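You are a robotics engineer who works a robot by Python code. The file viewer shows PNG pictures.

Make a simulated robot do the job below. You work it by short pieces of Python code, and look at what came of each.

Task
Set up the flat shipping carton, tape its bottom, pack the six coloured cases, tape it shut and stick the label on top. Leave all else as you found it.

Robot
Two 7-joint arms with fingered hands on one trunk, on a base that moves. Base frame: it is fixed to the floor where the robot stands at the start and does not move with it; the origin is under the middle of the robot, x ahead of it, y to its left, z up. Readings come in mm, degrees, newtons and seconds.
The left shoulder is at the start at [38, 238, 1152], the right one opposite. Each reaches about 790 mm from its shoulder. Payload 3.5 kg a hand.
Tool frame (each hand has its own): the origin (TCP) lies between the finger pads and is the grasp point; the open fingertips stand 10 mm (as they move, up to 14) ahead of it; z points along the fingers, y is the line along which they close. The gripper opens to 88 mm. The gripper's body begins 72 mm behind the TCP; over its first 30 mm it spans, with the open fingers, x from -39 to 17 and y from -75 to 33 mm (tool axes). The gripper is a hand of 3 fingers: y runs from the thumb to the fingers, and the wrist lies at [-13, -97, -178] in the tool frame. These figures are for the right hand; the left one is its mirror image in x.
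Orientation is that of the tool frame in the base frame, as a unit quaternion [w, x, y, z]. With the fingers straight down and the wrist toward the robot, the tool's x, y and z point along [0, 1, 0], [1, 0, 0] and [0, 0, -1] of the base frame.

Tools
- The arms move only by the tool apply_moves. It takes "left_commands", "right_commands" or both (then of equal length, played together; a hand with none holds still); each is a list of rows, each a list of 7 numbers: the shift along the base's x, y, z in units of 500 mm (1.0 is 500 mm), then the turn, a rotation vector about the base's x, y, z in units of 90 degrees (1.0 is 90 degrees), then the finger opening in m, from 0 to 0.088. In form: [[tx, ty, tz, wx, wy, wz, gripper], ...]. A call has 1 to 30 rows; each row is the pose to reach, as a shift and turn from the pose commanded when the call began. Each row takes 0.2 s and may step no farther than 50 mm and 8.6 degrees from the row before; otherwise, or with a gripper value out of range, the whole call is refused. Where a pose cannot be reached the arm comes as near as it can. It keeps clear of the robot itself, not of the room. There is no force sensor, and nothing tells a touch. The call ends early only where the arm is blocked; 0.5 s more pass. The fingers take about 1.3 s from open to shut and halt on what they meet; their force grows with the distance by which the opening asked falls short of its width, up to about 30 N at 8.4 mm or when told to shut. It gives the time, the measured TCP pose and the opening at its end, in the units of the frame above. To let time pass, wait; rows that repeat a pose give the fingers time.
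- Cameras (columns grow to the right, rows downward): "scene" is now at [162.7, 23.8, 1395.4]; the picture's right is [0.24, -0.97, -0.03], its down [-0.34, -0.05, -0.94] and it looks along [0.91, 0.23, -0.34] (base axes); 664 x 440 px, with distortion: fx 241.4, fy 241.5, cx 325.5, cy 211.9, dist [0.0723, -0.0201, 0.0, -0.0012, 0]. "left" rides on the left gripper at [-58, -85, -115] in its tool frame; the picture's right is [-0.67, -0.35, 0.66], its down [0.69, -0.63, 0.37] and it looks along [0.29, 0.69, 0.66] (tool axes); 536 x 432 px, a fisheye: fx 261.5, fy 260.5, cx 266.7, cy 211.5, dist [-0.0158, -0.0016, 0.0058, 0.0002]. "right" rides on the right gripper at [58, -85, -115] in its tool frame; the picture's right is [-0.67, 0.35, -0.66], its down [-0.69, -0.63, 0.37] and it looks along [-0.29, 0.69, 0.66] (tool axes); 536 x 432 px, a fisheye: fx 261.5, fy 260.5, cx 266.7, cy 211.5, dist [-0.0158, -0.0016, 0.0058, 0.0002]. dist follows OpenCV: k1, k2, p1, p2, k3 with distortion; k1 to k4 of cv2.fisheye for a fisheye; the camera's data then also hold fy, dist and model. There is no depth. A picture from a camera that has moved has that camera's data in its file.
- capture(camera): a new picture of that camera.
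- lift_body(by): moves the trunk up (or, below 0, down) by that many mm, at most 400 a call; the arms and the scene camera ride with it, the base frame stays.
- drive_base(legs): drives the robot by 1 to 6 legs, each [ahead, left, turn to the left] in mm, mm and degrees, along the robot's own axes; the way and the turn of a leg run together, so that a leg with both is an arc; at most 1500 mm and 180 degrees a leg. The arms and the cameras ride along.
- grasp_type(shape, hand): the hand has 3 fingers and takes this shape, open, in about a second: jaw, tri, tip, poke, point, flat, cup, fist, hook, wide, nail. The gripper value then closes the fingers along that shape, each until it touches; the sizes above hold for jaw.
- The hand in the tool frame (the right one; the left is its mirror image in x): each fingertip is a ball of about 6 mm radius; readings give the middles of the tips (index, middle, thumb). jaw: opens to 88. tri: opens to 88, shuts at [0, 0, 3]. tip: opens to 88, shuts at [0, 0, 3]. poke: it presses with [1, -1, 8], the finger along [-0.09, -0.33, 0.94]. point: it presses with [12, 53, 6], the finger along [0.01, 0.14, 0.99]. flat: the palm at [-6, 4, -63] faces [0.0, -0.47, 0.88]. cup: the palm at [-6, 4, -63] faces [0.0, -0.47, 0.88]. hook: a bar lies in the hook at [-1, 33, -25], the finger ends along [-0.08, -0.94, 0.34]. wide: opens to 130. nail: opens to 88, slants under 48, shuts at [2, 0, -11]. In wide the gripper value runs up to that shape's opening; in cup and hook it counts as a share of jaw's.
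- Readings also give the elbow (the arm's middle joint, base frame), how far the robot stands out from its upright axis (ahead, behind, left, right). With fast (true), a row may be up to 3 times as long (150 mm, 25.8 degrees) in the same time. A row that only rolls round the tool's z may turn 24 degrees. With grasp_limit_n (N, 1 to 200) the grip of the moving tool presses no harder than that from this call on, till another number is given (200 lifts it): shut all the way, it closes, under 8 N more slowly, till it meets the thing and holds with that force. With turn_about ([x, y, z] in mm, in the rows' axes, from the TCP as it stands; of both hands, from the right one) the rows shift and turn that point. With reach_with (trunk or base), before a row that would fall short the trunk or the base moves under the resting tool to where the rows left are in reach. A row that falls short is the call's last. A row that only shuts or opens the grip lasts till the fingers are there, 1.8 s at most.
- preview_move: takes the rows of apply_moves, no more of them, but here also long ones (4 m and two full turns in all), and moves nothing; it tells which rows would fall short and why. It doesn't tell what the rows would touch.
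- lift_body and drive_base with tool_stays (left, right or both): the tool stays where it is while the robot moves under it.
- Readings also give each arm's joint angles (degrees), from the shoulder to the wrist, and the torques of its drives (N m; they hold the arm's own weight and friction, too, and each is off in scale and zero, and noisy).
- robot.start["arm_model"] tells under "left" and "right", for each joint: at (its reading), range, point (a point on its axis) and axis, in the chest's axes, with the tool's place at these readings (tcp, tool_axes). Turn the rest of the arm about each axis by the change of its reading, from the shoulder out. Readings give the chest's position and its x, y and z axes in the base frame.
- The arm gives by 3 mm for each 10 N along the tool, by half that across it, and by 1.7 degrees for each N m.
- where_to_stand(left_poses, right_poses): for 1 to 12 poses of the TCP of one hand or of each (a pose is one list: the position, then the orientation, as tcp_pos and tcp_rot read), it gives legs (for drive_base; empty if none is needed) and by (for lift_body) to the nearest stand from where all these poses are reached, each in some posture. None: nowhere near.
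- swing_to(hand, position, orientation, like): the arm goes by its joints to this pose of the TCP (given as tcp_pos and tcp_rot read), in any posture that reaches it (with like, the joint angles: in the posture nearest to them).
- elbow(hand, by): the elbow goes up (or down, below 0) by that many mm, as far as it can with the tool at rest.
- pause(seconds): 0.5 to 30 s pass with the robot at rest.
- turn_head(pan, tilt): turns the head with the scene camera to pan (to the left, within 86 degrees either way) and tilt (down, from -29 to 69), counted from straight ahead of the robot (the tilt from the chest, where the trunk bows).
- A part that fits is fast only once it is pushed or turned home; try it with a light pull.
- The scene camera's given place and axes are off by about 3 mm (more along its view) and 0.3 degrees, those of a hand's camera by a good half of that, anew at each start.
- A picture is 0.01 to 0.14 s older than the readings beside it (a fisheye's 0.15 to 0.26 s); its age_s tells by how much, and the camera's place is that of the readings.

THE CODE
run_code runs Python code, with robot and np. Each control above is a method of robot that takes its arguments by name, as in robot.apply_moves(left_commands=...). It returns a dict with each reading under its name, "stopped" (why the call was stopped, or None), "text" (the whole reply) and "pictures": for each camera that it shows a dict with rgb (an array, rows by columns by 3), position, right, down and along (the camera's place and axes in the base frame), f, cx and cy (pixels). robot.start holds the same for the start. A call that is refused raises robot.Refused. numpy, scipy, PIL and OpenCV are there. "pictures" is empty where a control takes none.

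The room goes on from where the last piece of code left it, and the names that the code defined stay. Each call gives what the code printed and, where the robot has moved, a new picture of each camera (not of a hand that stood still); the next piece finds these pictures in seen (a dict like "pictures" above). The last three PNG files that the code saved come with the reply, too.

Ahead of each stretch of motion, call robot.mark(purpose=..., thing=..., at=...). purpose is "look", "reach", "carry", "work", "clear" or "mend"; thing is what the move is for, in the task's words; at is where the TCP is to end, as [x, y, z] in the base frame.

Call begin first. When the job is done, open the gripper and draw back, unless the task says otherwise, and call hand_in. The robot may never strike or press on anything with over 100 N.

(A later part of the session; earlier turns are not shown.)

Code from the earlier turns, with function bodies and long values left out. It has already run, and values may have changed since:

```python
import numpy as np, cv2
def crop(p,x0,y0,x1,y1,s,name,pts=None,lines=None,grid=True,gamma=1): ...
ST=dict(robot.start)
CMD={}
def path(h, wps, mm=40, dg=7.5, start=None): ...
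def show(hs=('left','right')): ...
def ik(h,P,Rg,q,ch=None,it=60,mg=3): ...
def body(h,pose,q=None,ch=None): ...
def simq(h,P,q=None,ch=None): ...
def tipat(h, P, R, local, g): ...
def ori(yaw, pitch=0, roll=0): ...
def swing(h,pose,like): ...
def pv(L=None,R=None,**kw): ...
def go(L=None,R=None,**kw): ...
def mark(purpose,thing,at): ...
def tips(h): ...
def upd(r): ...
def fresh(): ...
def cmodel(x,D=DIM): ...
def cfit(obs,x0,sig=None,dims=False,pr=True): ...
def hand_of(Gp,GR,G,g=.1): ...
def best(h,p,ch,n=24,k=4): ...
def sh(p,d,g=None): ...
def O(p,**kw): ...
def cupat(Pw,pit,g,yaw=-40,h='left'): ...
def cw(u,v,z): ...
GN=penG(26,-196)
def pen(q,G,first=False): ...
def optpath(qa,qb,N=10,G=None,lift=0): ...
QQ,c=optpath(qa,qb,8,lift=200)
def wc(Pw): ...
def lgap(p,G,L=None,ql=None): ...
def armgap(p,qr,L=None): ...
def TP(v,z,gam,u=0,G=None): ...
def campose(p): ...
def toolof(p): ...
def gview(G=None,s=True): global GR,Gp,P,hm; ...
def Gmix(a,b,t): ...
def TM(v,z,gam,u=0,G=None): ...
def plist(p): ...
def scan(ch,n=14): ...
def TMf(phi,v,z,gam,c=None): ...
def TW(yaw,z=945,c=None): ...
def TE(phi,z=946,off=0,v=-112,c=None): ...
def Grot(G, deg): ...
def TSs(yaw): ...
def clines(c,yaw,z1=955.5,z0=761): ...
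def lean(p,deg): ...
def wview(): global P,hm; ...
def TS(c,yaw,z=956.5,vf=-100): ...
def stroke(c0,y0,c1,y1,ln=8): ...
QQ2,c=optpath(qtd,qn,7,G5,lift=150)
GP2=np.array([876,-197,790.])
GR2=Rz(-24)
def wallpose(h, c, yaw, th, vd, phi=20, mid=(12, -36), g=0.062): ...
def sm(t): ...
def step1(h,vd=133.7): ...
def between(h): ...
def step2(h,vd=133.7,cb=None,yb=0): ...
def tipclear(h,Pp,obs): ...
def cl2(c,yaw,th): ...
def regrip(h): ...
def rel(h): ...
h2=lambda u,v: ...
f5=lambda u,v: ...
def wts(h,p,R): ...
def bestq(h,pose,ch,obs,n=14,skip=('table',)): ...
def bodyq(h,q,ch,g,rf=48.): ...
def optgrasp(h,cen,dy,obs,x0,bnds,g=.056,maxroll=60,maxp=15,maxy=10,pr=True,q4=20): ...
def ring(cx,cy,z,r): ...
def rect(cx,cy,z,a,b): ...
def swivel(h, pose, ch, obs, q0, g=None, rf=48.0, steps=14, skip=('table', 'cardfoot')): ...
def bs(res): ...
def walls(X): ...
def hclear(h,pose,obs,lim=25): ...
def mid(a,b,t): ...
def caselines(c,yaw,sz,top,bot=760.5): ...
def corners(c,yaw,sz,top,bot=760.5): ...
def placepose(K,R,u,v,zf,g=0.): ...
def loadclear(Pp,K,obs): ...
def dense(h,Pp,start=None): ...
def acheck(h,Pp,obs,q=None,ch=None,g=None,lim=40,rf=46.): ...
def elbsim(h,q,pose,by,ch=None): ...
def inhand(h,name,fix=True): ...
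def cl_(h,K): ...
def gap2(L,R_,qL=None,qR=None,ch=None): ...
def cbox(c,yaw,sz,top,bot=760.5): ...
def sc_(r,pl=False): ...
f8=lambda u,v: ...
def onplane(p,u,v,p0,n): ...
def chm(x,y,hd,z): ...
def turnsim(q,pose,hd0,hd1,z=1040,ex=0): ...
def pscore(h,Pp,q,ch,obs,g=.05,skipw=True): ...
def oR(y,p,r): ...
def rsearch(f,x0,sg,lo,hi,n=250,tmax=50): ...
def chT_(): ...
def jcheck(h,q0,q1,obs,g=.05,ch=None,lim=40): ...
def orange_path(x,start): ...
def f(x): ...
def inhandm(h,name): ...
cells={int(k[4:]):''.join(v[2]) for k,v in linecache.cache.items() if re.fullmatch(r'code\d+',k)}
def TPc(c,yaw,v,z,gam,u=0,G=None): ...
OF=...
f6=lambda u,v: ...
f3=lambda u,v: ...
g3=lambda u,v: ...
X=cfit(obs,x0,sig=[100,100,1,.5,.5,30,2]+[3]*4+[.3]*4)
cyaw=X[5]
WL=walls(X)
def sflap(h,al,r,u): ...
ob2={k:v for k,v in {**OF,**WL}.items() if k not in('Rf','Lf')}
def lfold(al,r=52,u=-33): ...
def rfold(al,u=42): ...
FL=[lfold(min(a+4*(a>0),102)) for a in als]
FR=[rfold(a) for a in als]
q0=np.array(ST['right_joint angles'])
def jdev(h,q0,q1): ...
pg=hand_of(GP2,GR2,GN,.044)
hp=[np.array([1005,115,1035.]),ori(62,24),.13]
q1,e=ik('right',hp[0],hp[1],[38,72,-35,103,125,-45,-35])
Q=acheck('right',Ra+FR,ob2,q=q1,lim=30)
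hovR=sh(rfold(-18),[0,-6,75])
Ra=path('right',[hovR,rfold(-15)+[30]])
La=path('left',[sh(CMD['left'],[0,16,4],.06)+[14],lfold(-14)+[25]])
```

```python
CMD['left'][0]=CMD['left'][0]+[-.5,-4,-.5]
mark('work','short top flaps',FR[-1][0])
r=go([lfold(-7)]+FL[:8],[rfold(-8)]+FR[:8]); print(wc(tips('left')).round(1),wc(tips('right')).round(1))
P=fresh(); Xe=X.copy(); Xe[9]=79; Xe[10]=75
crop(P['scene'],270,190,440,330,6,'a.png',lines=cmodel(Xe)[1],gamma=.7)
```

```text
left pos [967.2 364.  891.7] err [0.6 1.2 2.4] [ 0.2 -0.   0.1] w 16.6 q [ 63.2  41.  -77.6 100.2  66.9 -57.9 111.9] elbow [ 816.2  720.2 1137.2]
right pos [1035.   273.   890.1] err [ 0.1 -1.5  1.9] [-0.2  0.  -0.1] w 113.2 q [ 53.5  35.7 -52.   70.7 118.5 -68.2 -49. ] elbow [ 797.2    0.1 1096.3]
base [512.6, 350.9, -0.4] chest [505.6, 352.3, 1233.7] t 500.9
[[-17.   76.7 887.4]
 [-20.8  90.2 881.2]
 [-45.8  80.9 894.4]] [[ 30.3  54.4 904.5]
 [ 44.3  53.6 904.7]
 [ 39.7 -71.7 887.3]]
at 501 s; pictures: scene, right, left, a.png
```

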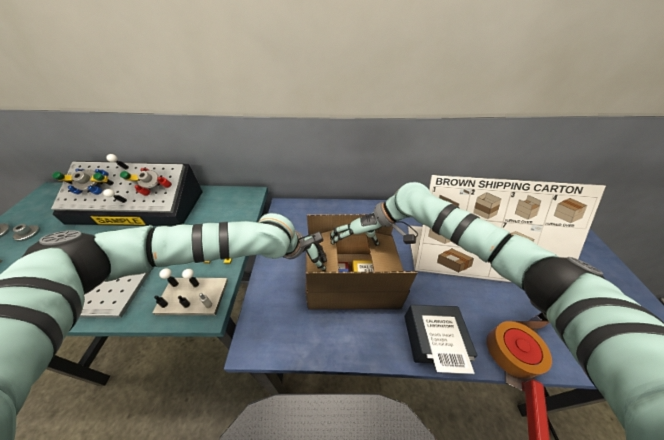

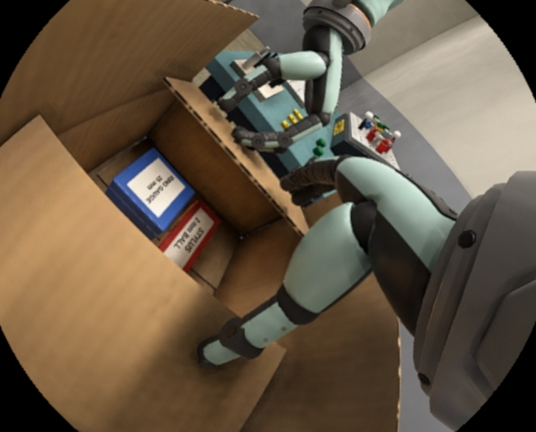

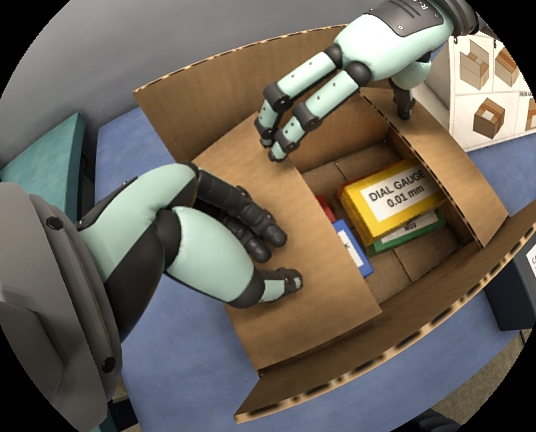

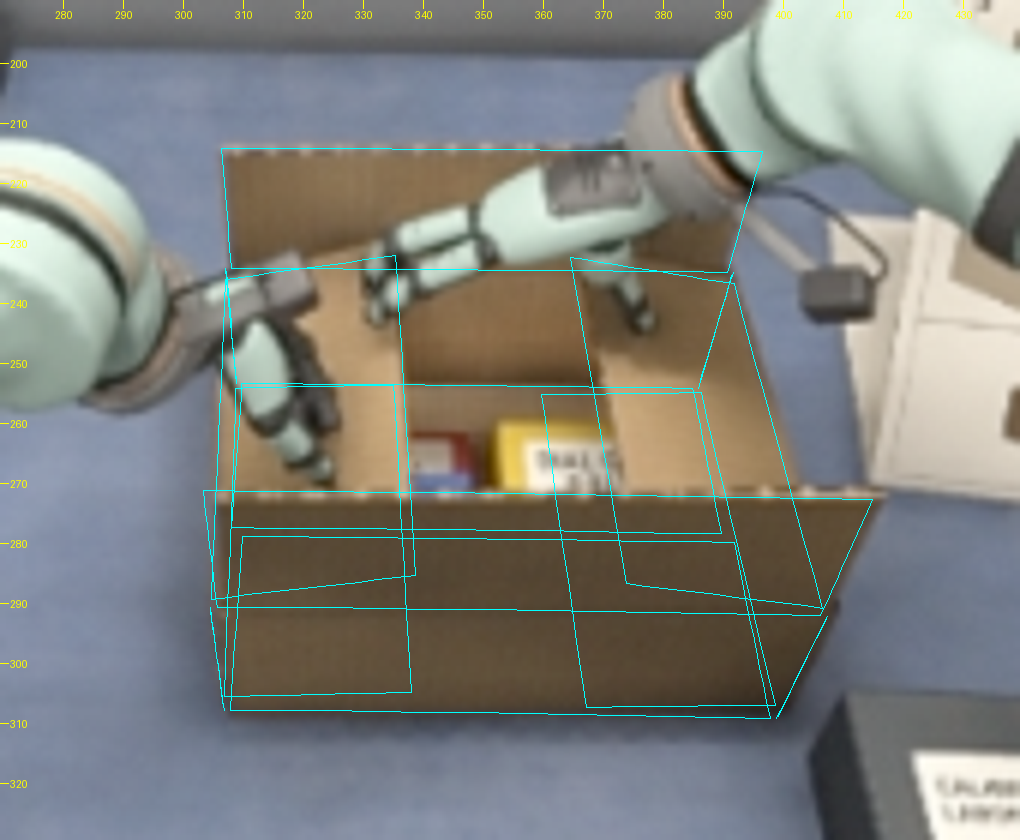

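```python
r=go(FL[8:],FR[8:]); print(wc(tips('left')).round(1),wc(tips('right')).round(1))
P=fresh(); Xe=X.copy(); Xe[9]=100; Xe[10]=100
crop(P['left'],120,0,536,432,2,'b.png',lines=cmodel(Xe)[1],gamma=.7)
ZC=865.4
def nearp(al,ex,v=40,du=28):
    t=np.radians(al); f=np.clip(al/56,0,1); pit=-8+7*f; h=7-37*np.tan(np.radians(pit))
    return cupat(cw(-91.75+89*np.sin(t)+du-5*f,v,ZC+89*np.cos(t)+1.5*np.sin(t)+h-ex),pit,.088,-40+cyaw)
p=nearp(0,-10); print(p[0].round(),(p[0]+p[1].apply([13,-97,-178])).round())
a=CMD['left']; L1=path('left',[sh(a,[0,10,25])+[14],(cw(-50,105,975),mid(a[1],p[1],.45),.03,35)])
Q=acheck('left',L1,{'Nf':WL['Nf'],'Ff':WL['Ff']},lim=50)
L2=path('left',[sh(p,[-4,6,22]),p+[12]],start=L1[-1]); B=[nearp(a_,e) for a_,e in((1,0),(2,5),(8,7),(15,8),(22,8),(29,8),(36,8),(43,8),(50,8),(57,8))]
Q=acheck('left',L2+B,OF,q=Q[-1],lim=50); print(Q[::4].round())
CT88=np.array([[-15.5,84,-21],[8,92.3,-18.9],[-45,42,-33]])
Ar,rr,tr=body('right',CMD['right'],np.array(ST['right_joint angles']))
for p_ in L2[-3:]+B[::3]:
    Z=p_[0]+p_[1].apply(CT88); print(wc(Z).round().tolist(),round((np.linalg.norm(Z[:,None]-Ar[None],axis=2)-rr-7).min()))
```

```text
left pos [966.6 354.1 869.4] err [-0.1 -1.3 -1.5] [ 0.1 -0.  -0. ] w 16.2 q [ 62.3  37.7 -78.6  96.1  65.9 -57.2 110.6] elbow [ 815.1  704.7 1126.9]
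right pos [1036.9  281.4  844.7] err [1.5 0.7 2. ] [ 0.2 -0.1 -0.3] w 112.6 q [ 55.   30.6 -57.1  65.  109.8 -65.9 -46.4] elbow [ 803.1   25.1 1089.8]
base [512.6, 350.8, -0.4] chest [505.7, 351.9, 1233.7] t 502.3
[[-18.   67.3 863.5]
 [-17.7  80.7 856.3]
 [-46.2  71.1 872.2]] [[ 32.9  64.3 850.3]
 [ 47.4  65.4 850.8]
 [ 41.2 -61.  851.7]]
[880. 357. 907.] [750. 486. 994.]
left n 7 err 0.001 margin 21 qend [ 63.  53. -75. 123.  43. -63. 110.] elb [ 793.  766. 1168.] {'Nf': (16, 'thumb', 5)}
left n 18 err 0.001 margin 15 qend [ 50.  42. -87. 107. -16. -45. 105.] elb [ 768.  739. 1080.] {}
[[ 60.  52. -76. 126.  34. -64. 110.]
 [ 47.  49. -82. 129.  -6. -62. 105.]
 [ 42.  45. -86. 122. -22. -57. 106.]
 [ 46.  45. -86. 117. -18. -52. 106.]
 [ 49.  43. -87. 109. -15. -47. 105.]]
[[-89.0, 33.0, 995.0], [-68.0, 46.0, 999.0], [-139.0, 37.0, 980.0]] 103
[[-87.0, 30.0, 984.0], [-66.0, 43.0, 988.0], [-137.0, 34.0, 969.0]] 97
[[-85.0, 27.0, 973.0], [-64.0, 40.0, 977.0], [-135.0, 31.0, 958.0]] 89
[[-83.0, 27.0, 963.0], [-62.0, 40.0, 967.0], [-134.0, 31.0, 948.0]] 84
[[-63.0, 27.0, 952.0], [-42.0, 40.0, 955.0], [-114.0, 31.0, 938.0]] 62
[[-36.0, 27.0, 937.0], [-15.0, 40.0, 940.0], [-87.0, 32.0, 925.0]] 31
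[[-16.0, 27.0, 913.0], [6.0, 40.0, 915.0], [-67.0, 32.0, 903.0]] 2
at 502 s; pictures: scene, right, left, b.png
```

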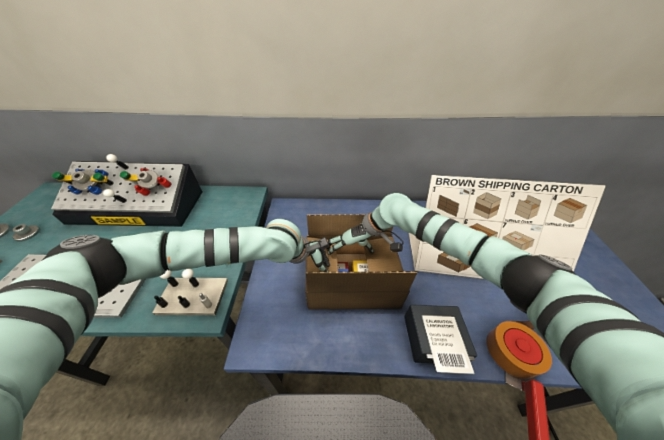

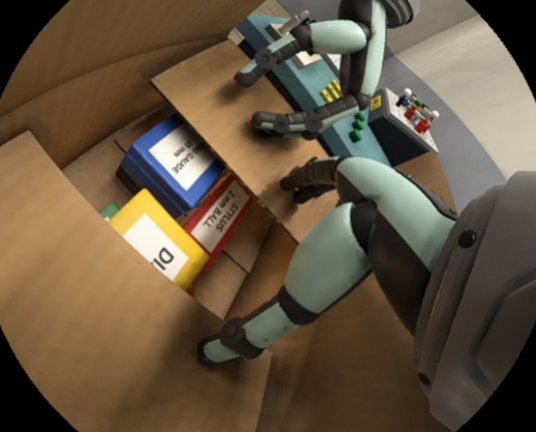

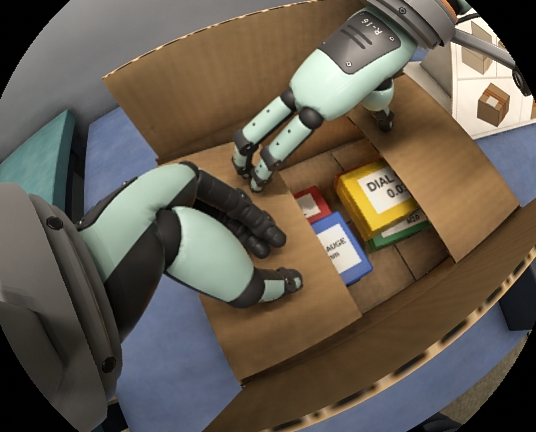

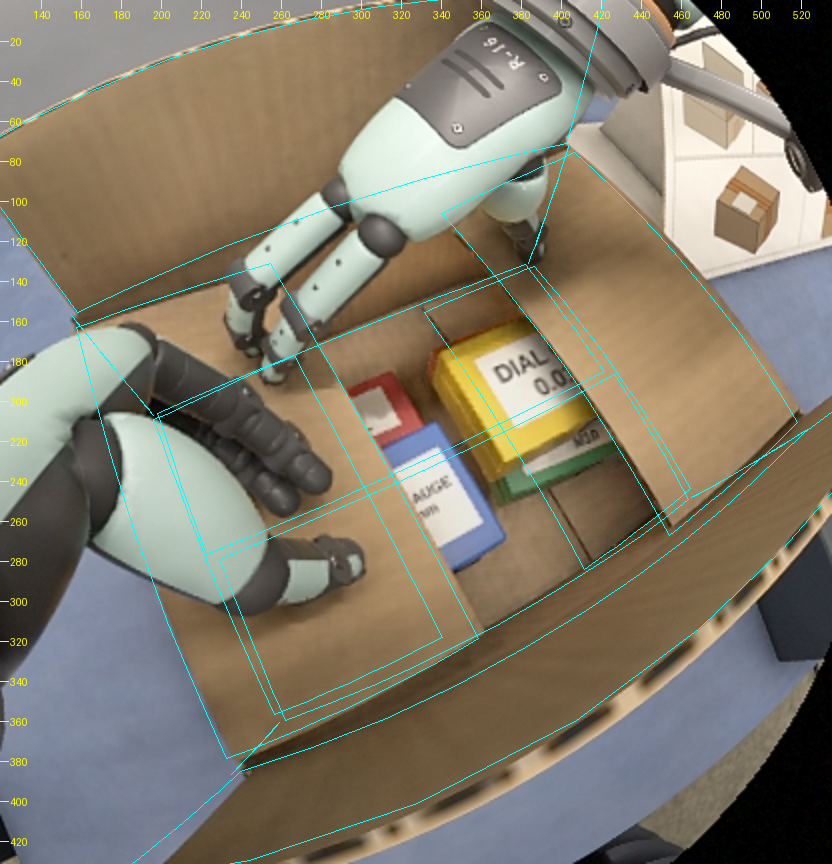

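```python
def nearp(al,ex,v=52,du=28):
    t=np.radians(al); f=np.clip(al/56,0,1); pit=-8+7*f; h=7-37*np.tan(np.radians(pit))
    return cupat(cw(-91.75+89*np.sin(t)+du-6*f,v,ZC+89*np.cos(t)+1.5*np.sin(t)+h-ex),pit,.088,-40+cyaw)
p=nearp(0,-10); mark('reach','near long flap',p[0])
r=go(L1)
r=upd(robot.grasp_type(shape='cup',hand='left')); CMD['left'][2]=.088; print(ST['left_fingertips'],wc(tips('right')).round(1))
L2=path('left',[sh(p,[-4,6,30]),p+[12]]); print([wc(q_[0]+q_[1].apply(ST['left_fingertips']))[:,2].min().round() for q_ in L2])
P=fresh(); Xe=X.copy(); Xe[9]=102; Xe[10]=102
crop(P['scene'],270,190,440,330,6,'a.png',lines=cmodel(Xe)[1],gamma=.7); crop(P['left'],120,0,536,432,2,'b.png',lines=cmodel(Xe)[1],gamma=.7)
```

```text
left pos [947.7 387.5 975.5] err [-0.6  1.1  0.5] [0.3 0.  0. ] w 27.3 q [ 63.8  52.5 -75.4 123.9  44.  -64.4 111.3] elbow [ 795.8  768.4 1168.2]
base [512.6, 350.8, -0.4] chest [504.5, 354.6, 1232.9] t 504.2
[[-16.0, 81.1, -19.6], [7.8, 89.7, -17.3], [-46.9, 31.4, -28.4]] [[ 31.1  65.8 850.1]
 [ 45.   66.2 849.5]
 [ 39.1 -60.1 850.3]]
[np.float64(1002.0), np.float64(1004.0), np.float64(1004.0), np.float64(996.0), np.float64(987.0), np.float64(978.0), np.float64(968.0), np.float64(958.0), np.float64(948.0)]
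at 505 s; pictures: scene, left, a.png, b.png
```

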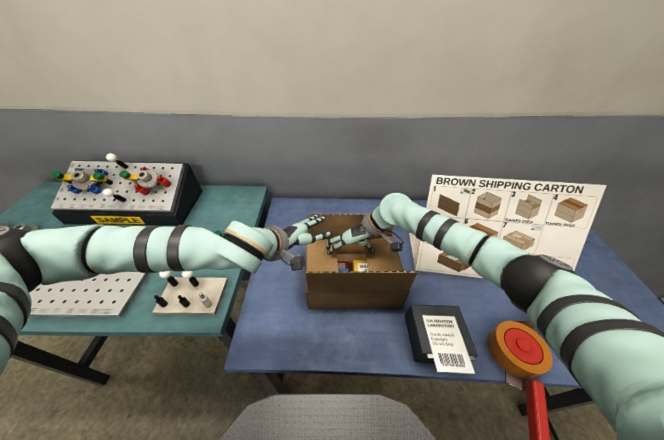

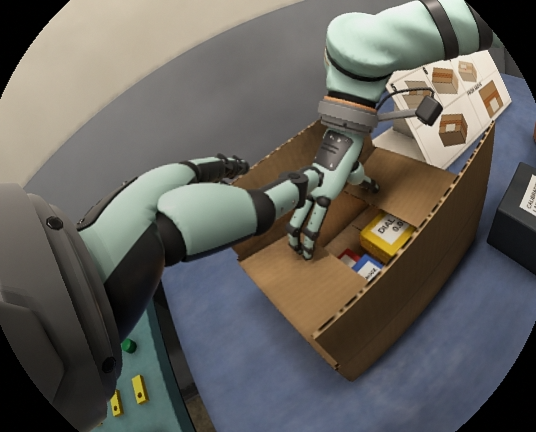

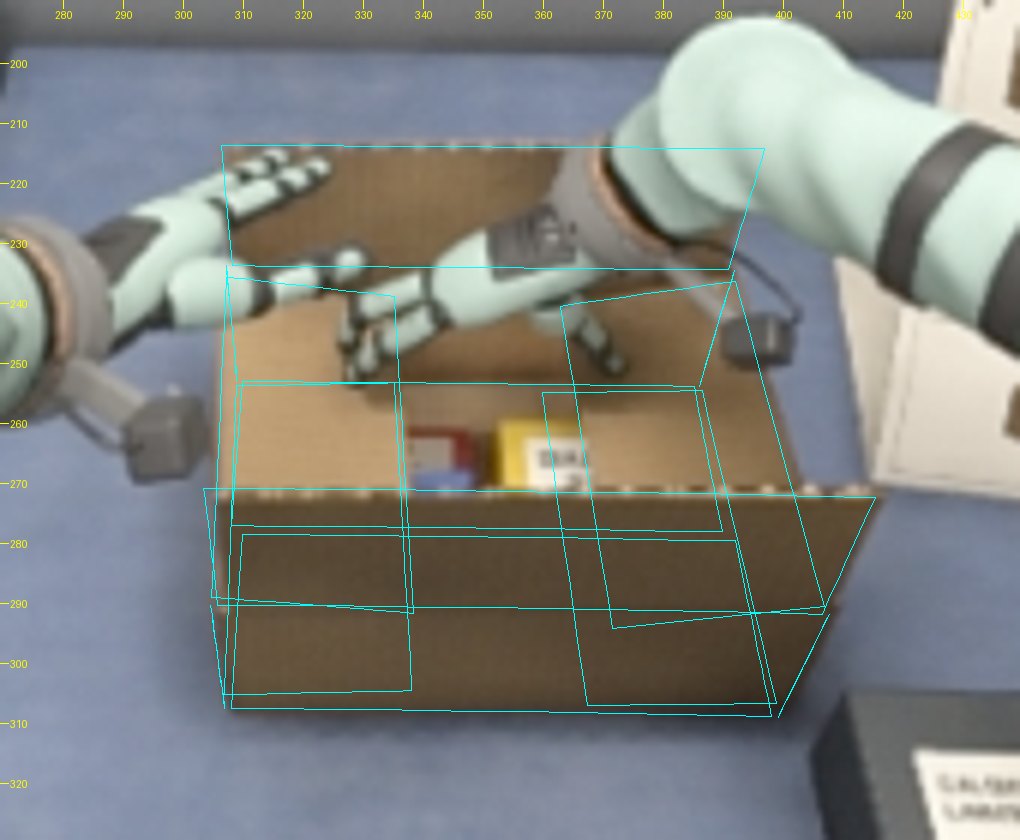

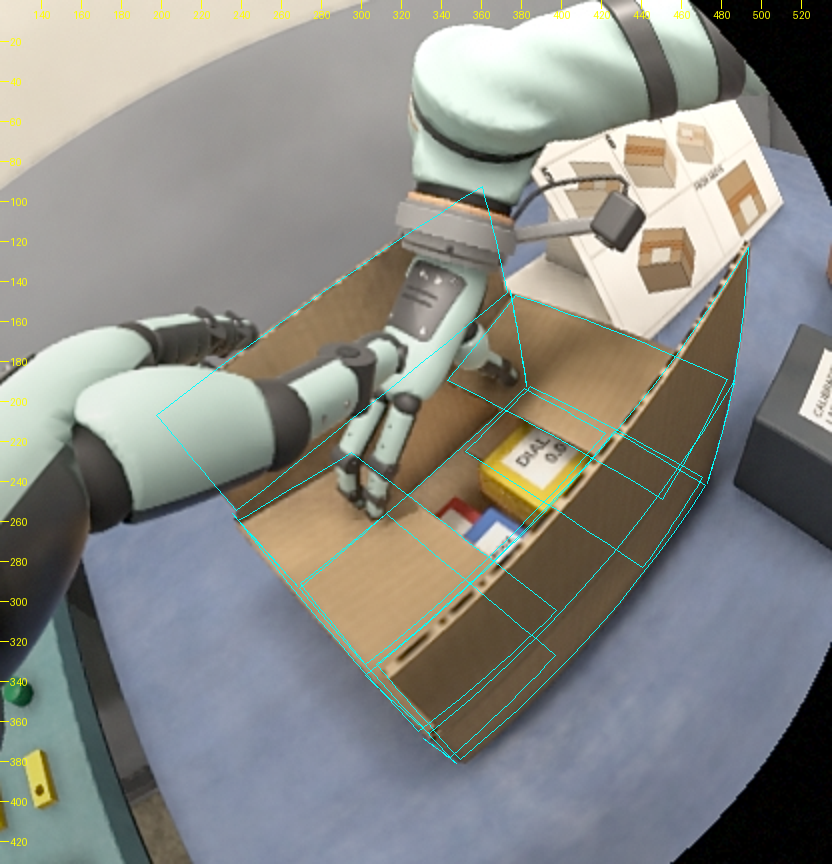

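```python
B=[nearp(a_,e) for a_,e in((0,-1),(2,5),(8,7),(15,8),(22,8),(29,8),(36,8),(43,8))]
mark('work','near long flap',nearp(57,8)[0])
r=go(L2+B); print(wc(tips('left')).round(1),ST['left_fingertips']); show(['right'])
P=fresh(); Xe[7]=43
crop(P['scene'],270,190,440,330,6,'a.png',lines=cmodel(Xe)[1],gamma=.7); crop(P['right'],0,0,400,432,2,'b.png',lines=cmodel(Xe)[1],gamma=.7)
```

```text
left pos [932.9 372.6 873.6] err [0.9 0.3 4.8] [-0.2 -0.4 -0. ] w 51.9 q [ 48.3  45.2 -85.9 112.7 -16.3 -47.8 105.2] elbow [ 758.   755.9 1085.7]
base [512.7, 350.9, -0.4] chest [504.4, 354.5, 1234.7] t 509.0
[[-30.9  42.9 936.7]
 [ -5.5  53.7 941.1]
 [-83.3  48.  915.5]] [[-14.5, 81.7, -24.4], [10.1, 94.6, -21.6], [-44.4, 33.6, -28.8]]
right pos [1034.8  282.7  844.3] err [-0.6  2.   1.6] [ 0.2 -0.2 -0.2] w 113.7 q [ 55.   30.4 -57.   64.6 109.9 -66.  -46.8] elbow [ 804.5   29.9 1088.8]
base [512.7, 350.9, -0.4] chest [504.4, 354.5, 1234.7] t 509.0
at 509 s; pictures: scene, left, a.png, b.png
```

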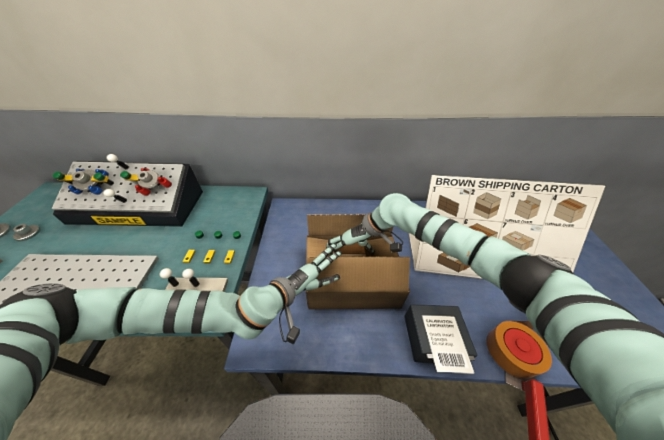

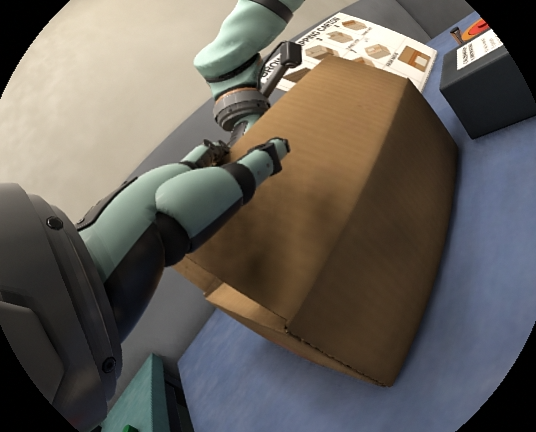

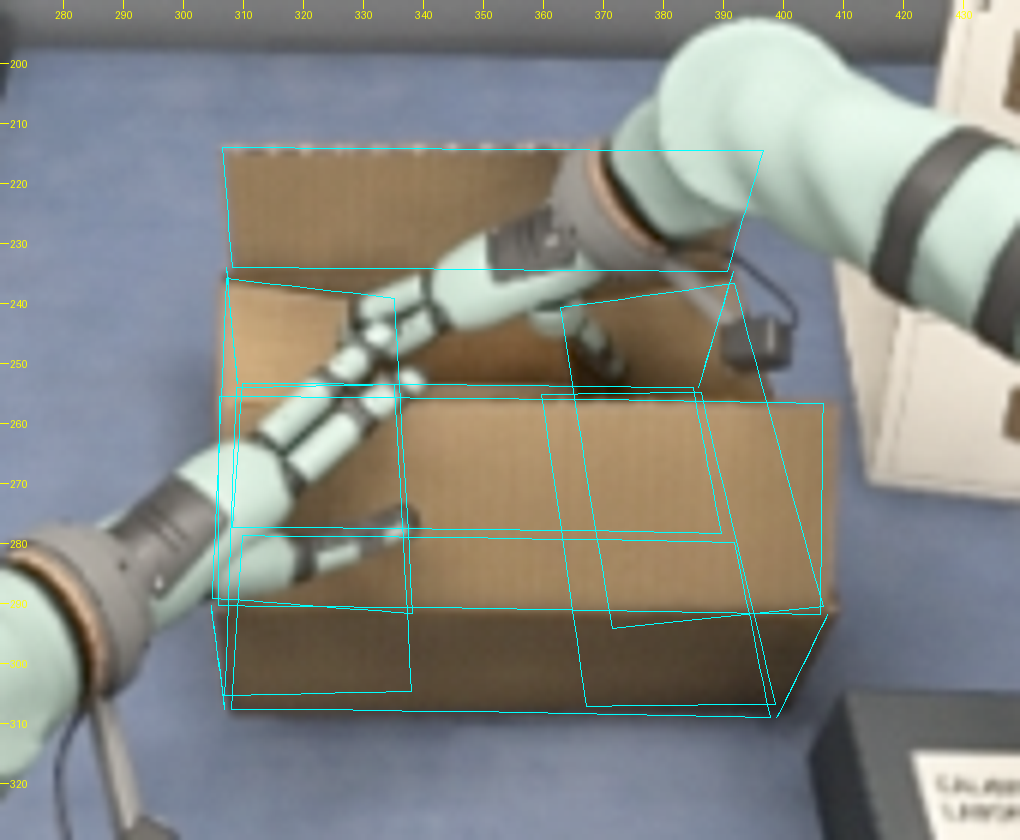

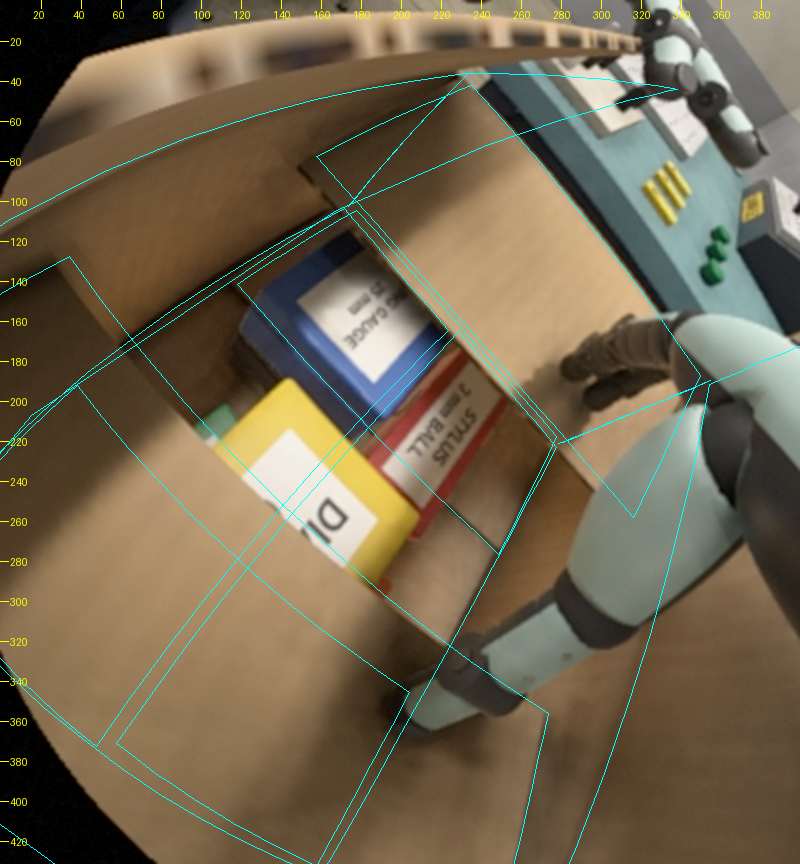

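```python
r=go([nearp(a_,e) for a_,e in((49,9),(55,10),(60,11))]); print(wc(tips('left')).round(1),ST['left_fingertips'])
P=fresh(); Xe[7]=55
crop(P['scene'],270,190,440,330,6,'a.png',lines=cmodel(Xe)[1],gamma=.7); crop(P['right'],0,0,400,432,2,'b.png',lines=cmodel(Xe)[1],gamma=.7)
RR=ori(90+cyaw,0)
def rnear(al,r=70,dx=0,dz=0,g=.038,v=-55):
    t=np.radians(al); return tipat('right',cw(-91.75+dx+r*np.sin(t)-7.5*np.cos(t),v,ZC+r*np.cos(t)+7.5*np.sin(t)+dz),RR,[-9,g*500+6,3.5],g)
a=CMD['right']
PR=path('right',[sh(a,[6,-4,30],.11)+[15],sh(a,[8,-14,62],.095),[cw(15,-70,945),RR,.055],sh(rnear(52),[0,0,20]),rnear(55)+[12]],mm=32)
PR2=[rnear(al,dx=3*(al-56)/34,dz=-4*(al-56)/34) for al in(61,67,73,79,85,90)]
Xn=X.copy(); Xn[7]=55; Wn=walls(Xn)
acheck('right',PR[:-2],{k:Wn[k] for k in('Nf','Ff')},lim=50); Zl=tips('left')
print([round((np.linalg.norm(Zl[:,None]-body('right',p)[0][None],axis=2)-body('right',p)[1]-7).min()) for p in PR+PR2]); print(pv(R=PR+PR2))
```

```text
left pos [948.4 372.4 850.5] err [ 2.8 -0.9  4.1] [-0.6 -0.2  0.3] w 59.9 q [ 49.3  43.1 -87.2 106.5 -17.9 -44.3 107.4] elbow [ 765.1  747.3 1082.3]
base [512.7, 350.9, -0.4] chest [505.3, 353.2, 1234.0] t 510.4
[[-12.7  41.9 912. ]
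 [ 10.4  53.  910.9]
 [-66.5  47.4 892.4]] [[-14.4, 82.4, -23.8], [8.9, 91.2, -17.7], [-44.4, 33.6, -28.8]]
right n 11 err 0.001 margin 42 qend [ 50.  57. -54. 101. 116. -70. -28.] elb [ 753.  -96. 1141.] {'Nf': (13, 'mid', 9), 'Ff': (3, 'ring', 0)}
[5, 5, 6, 9, 16, 30, 51, 74, 75, 79, 86, 80, 75, 72, 69, 67, 66, 66, 66]
every row is in reach
right fingertips at the last pose, as now bent (base frame): [[964.0, 264.0, 878.0], [978.0, 265.0, 877.0], [967.0, 138.0, 878.0]]
at 510 s; pictures: scene, left, a.png, b.png
```

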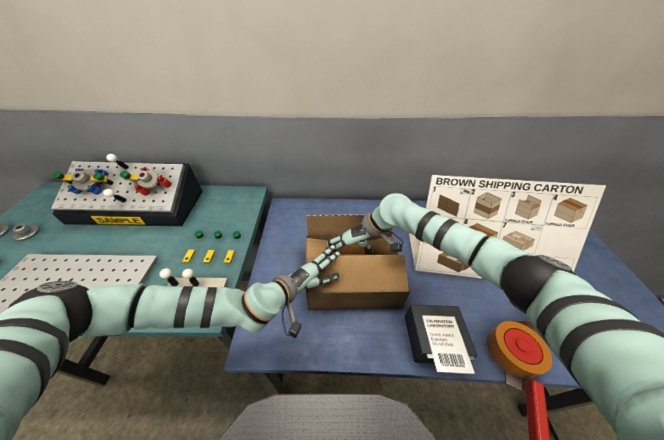

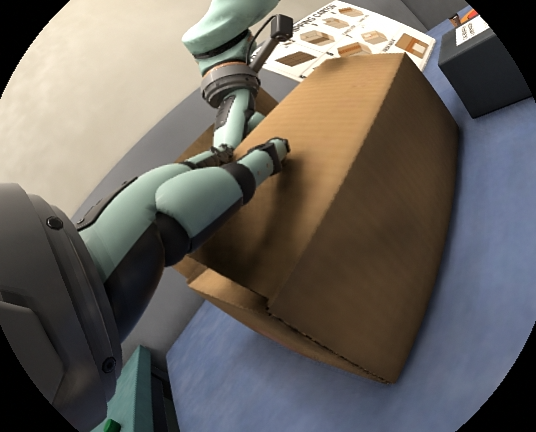

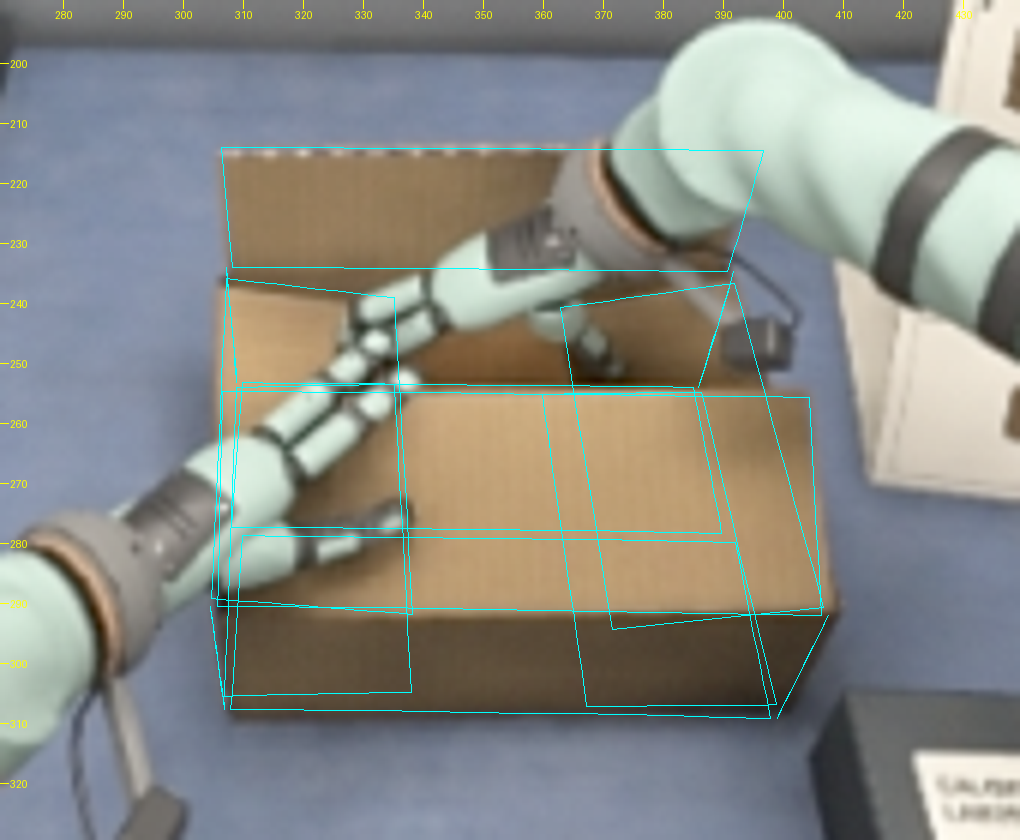

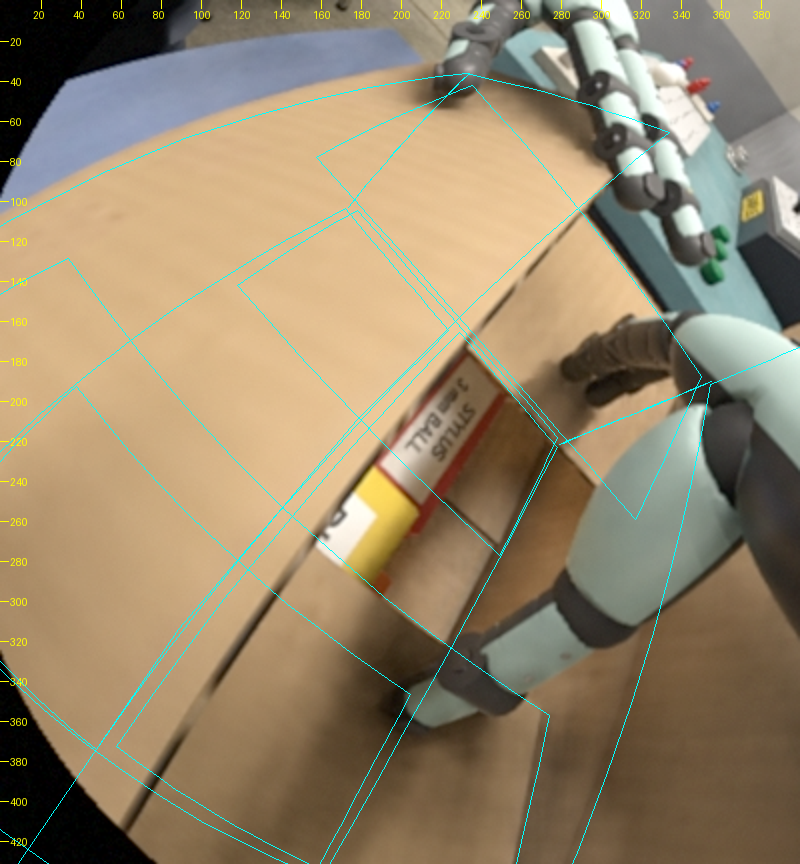

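```python
PR=path('right',[sh(a,[7,-3,30],.11)+[15],sh(a,[10,-14,62],.095),[cw(15,-70,945),RR,.055],sh(rnear(56),[0,0,20]),rnear(59)+[12]],mm=32)
PR2=[rnear(al,dx=3*(al-56)/34,dz=-4*(al-56)/34) for al in(64,69,74,80,85,90)]
r=go(R=PR+PR2); print(wc(tips('right')).round(1),wc(tips('left')).round(1)); show(['left'])
P=fresh(); Xe[7]=90; Xe[9]=Xe[10]=90
crop(P['scene'],270,190,440,330,6,'a.png',lines=cmodel(Xe)[1],gamma=.7); crop(P['right'],0,0,536,432,2,'b.png',lines=cmodel(Xe)[1],gamma=.7)
```

```text
right pos [967.6 203.3 874. ] err [-0.7  2.1  1.6] [0.1 0.1 0.1] w 38.1 q [ 47.4  50.  -55.6  89.2 114.3 -67.7 -38. ] elbow [ 756.7  -71.8 1112.1]
base [512.7, 350.8, -0.4] chest [504.1, 353.7, 1233.6] t 514.5
[[ -33.6  -53.2  870.5]
 [ -18.2  -53.6  871. ]
 [ -28.4 -103.6  872.1]] [[-16.8  39.3 907.3]
 [  7.4  52.2 908.7]
 [-69.   47.4 887.9]]
left pos [945.9 372.9 846.6] err [ 0.3 -0.4  0.2] [ 0.2 -0.1  0.1] w 58.4 q [ 49.3  43.  -87.7 106.2 -17.9 -44.1 107.1] elbow [ 762.1  746.7 1083.4]
base [512.7, 350.8, -0.4] chest [504.1, 353.7, 1233.6] t 514.5
at 515 s; pictures: scene, right, left, a.png, b.png
```

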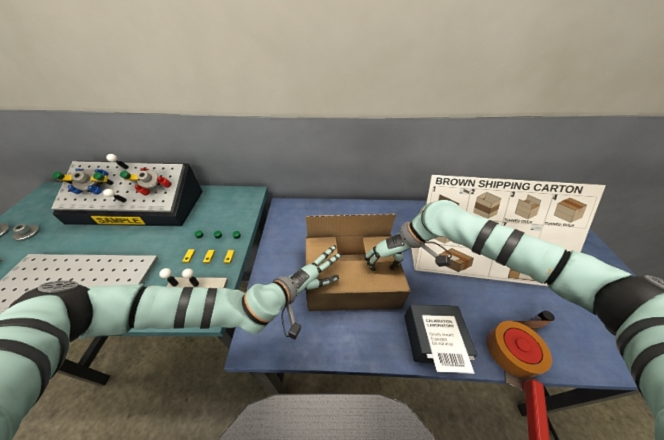

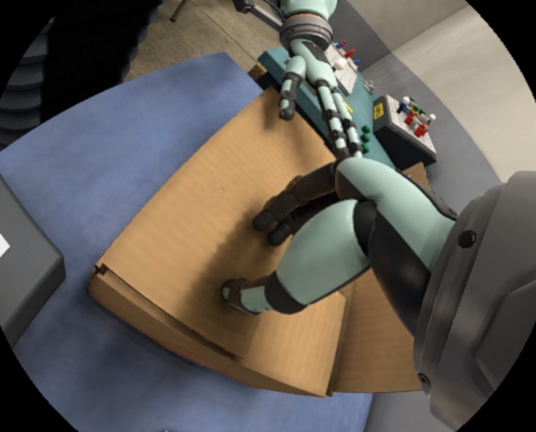

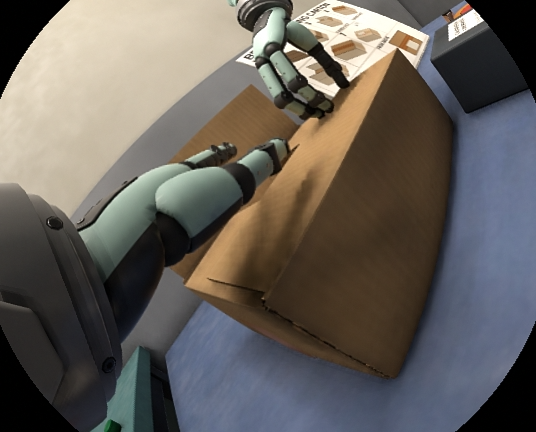

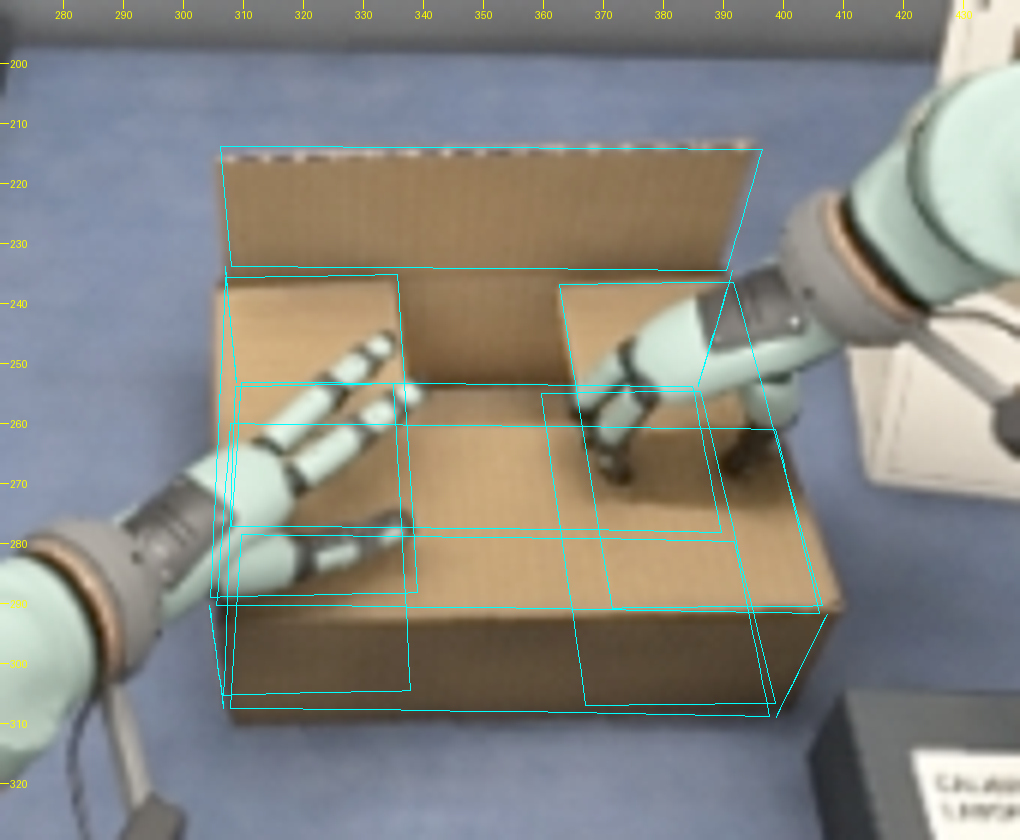

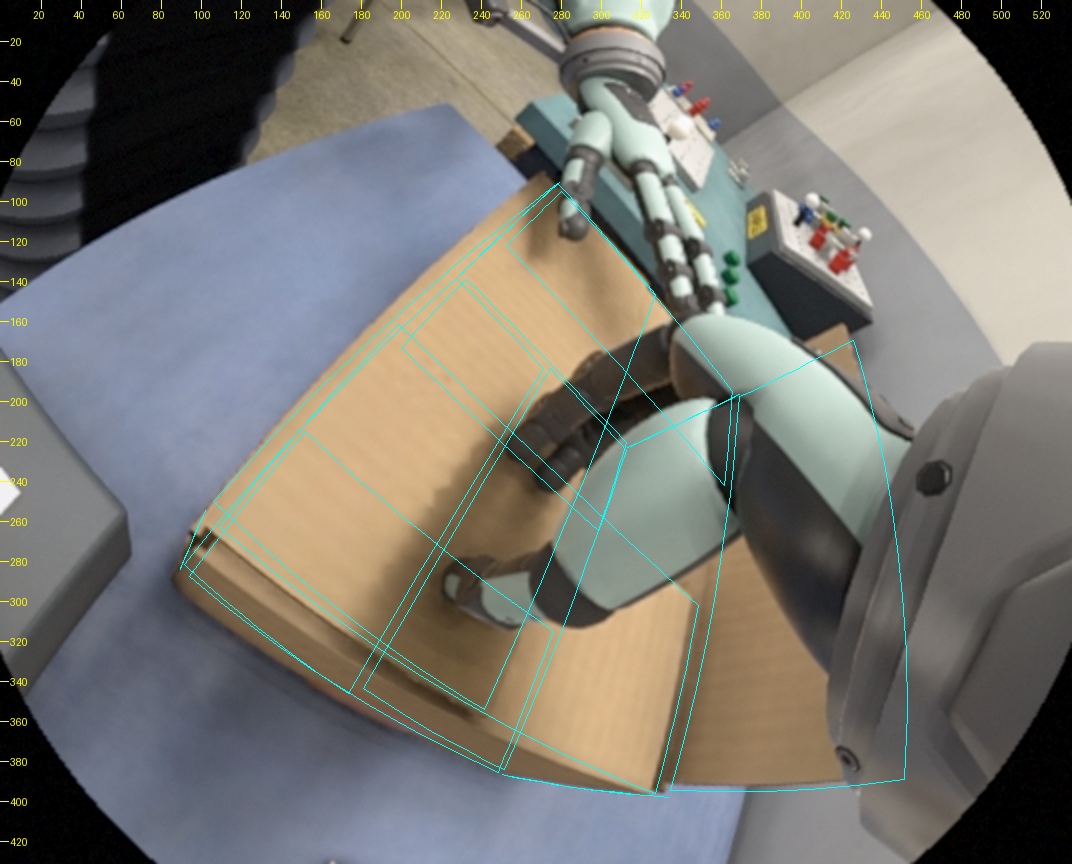

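```python
f6=lambda u,v:(270+u/6-.5,190+v/6-.5); f2=lambda u,v:(u/2-.25,v/2-.25)
obs=O(P['scene'],Ful=f6(215,158),Fur=f6(755,141),Nurc=f6(838,608),Ndlw=f6(231,725),Ndrw=f6(780,715))+O(P['right'],Nurc=f2(205,530),Nur=f2(478,718),Furc=f2(664,785),Ful=f2(847,327),Nulc=f2(545,174),Ndrw=f2(173,578))+O(P['left'],Nulc=(268,299),Nul=(207,279),Nurc=(396,49),Fur=(251,85),Ndlw=(392,377))
x0=Xe.copy(); X=cfit(obs,x0,sig=[50,50,1,.5,.5,10,3]+[4]*4+[.3]*4)
C0=np.array([X[0],X[1],0.]); cyaw=X[5]
def farpose(al,ex,v=8,du=26):
    t=np.radians(al); f=np.clip((al-50)/40,0,1); g=.088-.026*f; pit=12-2*f
    return cupat(cw(91.75-89*np.sin(t)+du,v,ZC+.7+89*np.cos(t)+1.5*np.sin(t)+(-2*(1-f)+6*f)-ex),pit,g,-40+cyaw)
A=path('left',[cupat(cw(40,30,955),5,.088,-40),cupat(cw(88,8,976),12,.088,-40),farpose(-1,-6)+[14]],mm=30)
B=[farpose(a,e) for a,e in((-1,0),(1,4),(6,6),(12,7),(19,8),(26,8),(33,8),(40,7),(47,7))]
B2=[farpose(a,e,du=d) for a,e,d in((54,6,26),(61,6,26),(68,5.5,25.5),(75,5,25),(82,4.5,25),(87,4,25),(90,4,25))]
Q,E=simq('left',A+B+B2); print(E.max(),Q[::5].round())
Ar,rr,tr=body('right',CMD['right'],np.array(ST['right_joint angles']))
for p_ in (A+B+B2)[::3]:
    Z=p_[0]+p_[1].apply(np.vstack([CT88,[[-58,-85,-115],[13,-60,-128],[8,15,-75]]])); print(wc(Z[[1,2,3,4,5]]).round().tolist(),(np.linalg.norm(Z[:,None]-Ar[None],axis=2)-rr).min(1).round())
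```

```text
pos [994.1 279.7 813.4] rot [ 0.2 -0.2  1.3] skew 2.2 flaps [89.7 -0.2 90.  90.  90.  90.  90.  90. ]
res {'Fuls': 0.4, 'Furs': 1.2, 'Nurcs': 1.5, 'Ndlws': 0.1, 'Ndrws': 1.2, 'Nurcr': 4.9, 'Nurr': 3.6, 'Furcr': 4.0, 'Fulr': 1.7, 'Nulcr': 1.2, 'Ndrwr': 2.0, 'Nulcl': 5.6, 'Null': 2.8, 'Nurcl': 2.5, 'Furl': 1.0, 'Ndlwl': 2.1}
0.0014502020025529189 [[ 54.  43. -89. 107.  -9. -45. 105.]
 [ 79.  38. -96.  98.  28. -41.  93.]
 [ 76.  36. -95.  93.  25. -39.  93.]
 [ 70.  36. -94. 101.  20. -48.  97.]
 [ 63.  34. -93. 101.  11. -51. 100.]]
[[21.0, 45.0, 924.0], [-52.0, 40.0, 913.0], [-173.0, 130.0, 928.0], [-113.0, 172.0, 951.0], [-49.0, 108.0, 938.0]] [ 66.  84.  71. 210. 220. 141.]
[[64.0, 19.0, 966.0], [-10.0, 13.0, 962.0], [-129.0, 101.0, 997.0], [-68.0, 141.0, 1017.0], [-5.0, 79.0, 993.0]] [ 71.  94.  55. 173. 196. 126.]
[[109.0, 8.0, 965.0], [35.0, 2.0, 964.0], [-84.0, 86.0, 1008.0], [-22.0, 126.0, 1027.0], [40.0, 66.0, 997.0]] [ 99. 123.  62. 146. 182. 127.]
[[116.0, 8.0, 949.0], [42.0, 1.0, 949.0], [-77.0, 84.0, 992.0], [-16.0, 125.0, 1012.0], [47.0, 66.0, 982.0]] [104. 129.  65. 137. 175. 125.]
[[89.0, 8.0, 941.0], [15.0, 1.0, 940.0], [-105.0, 84.0, 984.0], [-43.0, 125.0, 1003.0], [20.0, 66.0, 973.0]] [ 80. 105.  46. 144. 174. 113.]
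[[61.0, 8.0, 926.0], [-14.0, 1.0, 926.0], [-133.0, 84.0, 969.0], [-72.0, 125.0, 989.0], [-8.0, 66.0, 959.0]] [ 57.  82.  35. 155. 173. 105.]
[[41.0, 7.0, 907.0], [-33.0, -0.0, 906.0], [-153.0, 83.0, 948.0], [-92.0, 125.0, 968.0], [-28.0, 65.0, 939.0]] [ 39.  63.  28. 164. 172.  99.]
[[31.0, 5.0, 887.0], [-43.0, -2.0, 885.0], [-163.0, 82.0, 924.0], [-102.0, 124.0, 944.0], [-38.0, 63.0, 916.0]] [ 34.  57.  31. 167. 170.  93.]
at 515 s; pictures: none, as the robot has not moved
```

```python
mark('work','far long flap',farpose(90,4)[0])
r=go(A+B); print(wc(tips('left')).round(1),ST['left_fingertips']); show(['right'])
P=fresh(); Xe=X.copy(); Xe[8]=45
crop(P['scene'],270,190,440,330,6,'a.png',lines=cmodel(Xe)[1],gamma=.7); crop(P['left'],100,0,536,432,2,'b.png',lines=cmodel(Xe)[1],gamma=.7)
```

```text
left pos [978.  334.  879.1] err [ 1.5 -0.8  4. ] [-0.5 -0.4  0.2] w 54.1 q [ 67.5  36.4 -92.3 102.9  18.5 -50.6  97.6] elbow [ 825.7  693.  1139.8]
base [512.6, 350.8, -0.4] chest [504.3, 353.4, 1233.2] t 518.4
[[ 28.8  -3.9 924.5]
 [ 54.1   8.4 924.6]
 [-24.8   5.3 916.4]] [[-17.2, 81.1, -23.1], [8.4, 92.2, -19.9], [-44.4, 33.6, -28.8]]
right pos [967.6 203.4 873.8] err [-0.7  2.2  1.4] [ 0.1 -0.1 -0.1] w 40.1 q [ 47.5  50.1 -55.7  89.5 113.9 -67.6 -37.5] elbow [ 756.7  -71.8 1112.1]
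base [512.6, 350.8, -0.4] chest [504.3, 353.4, 1233.2] t 518.4
at 519 s; pictures: scene, left, a.png, b.png
```

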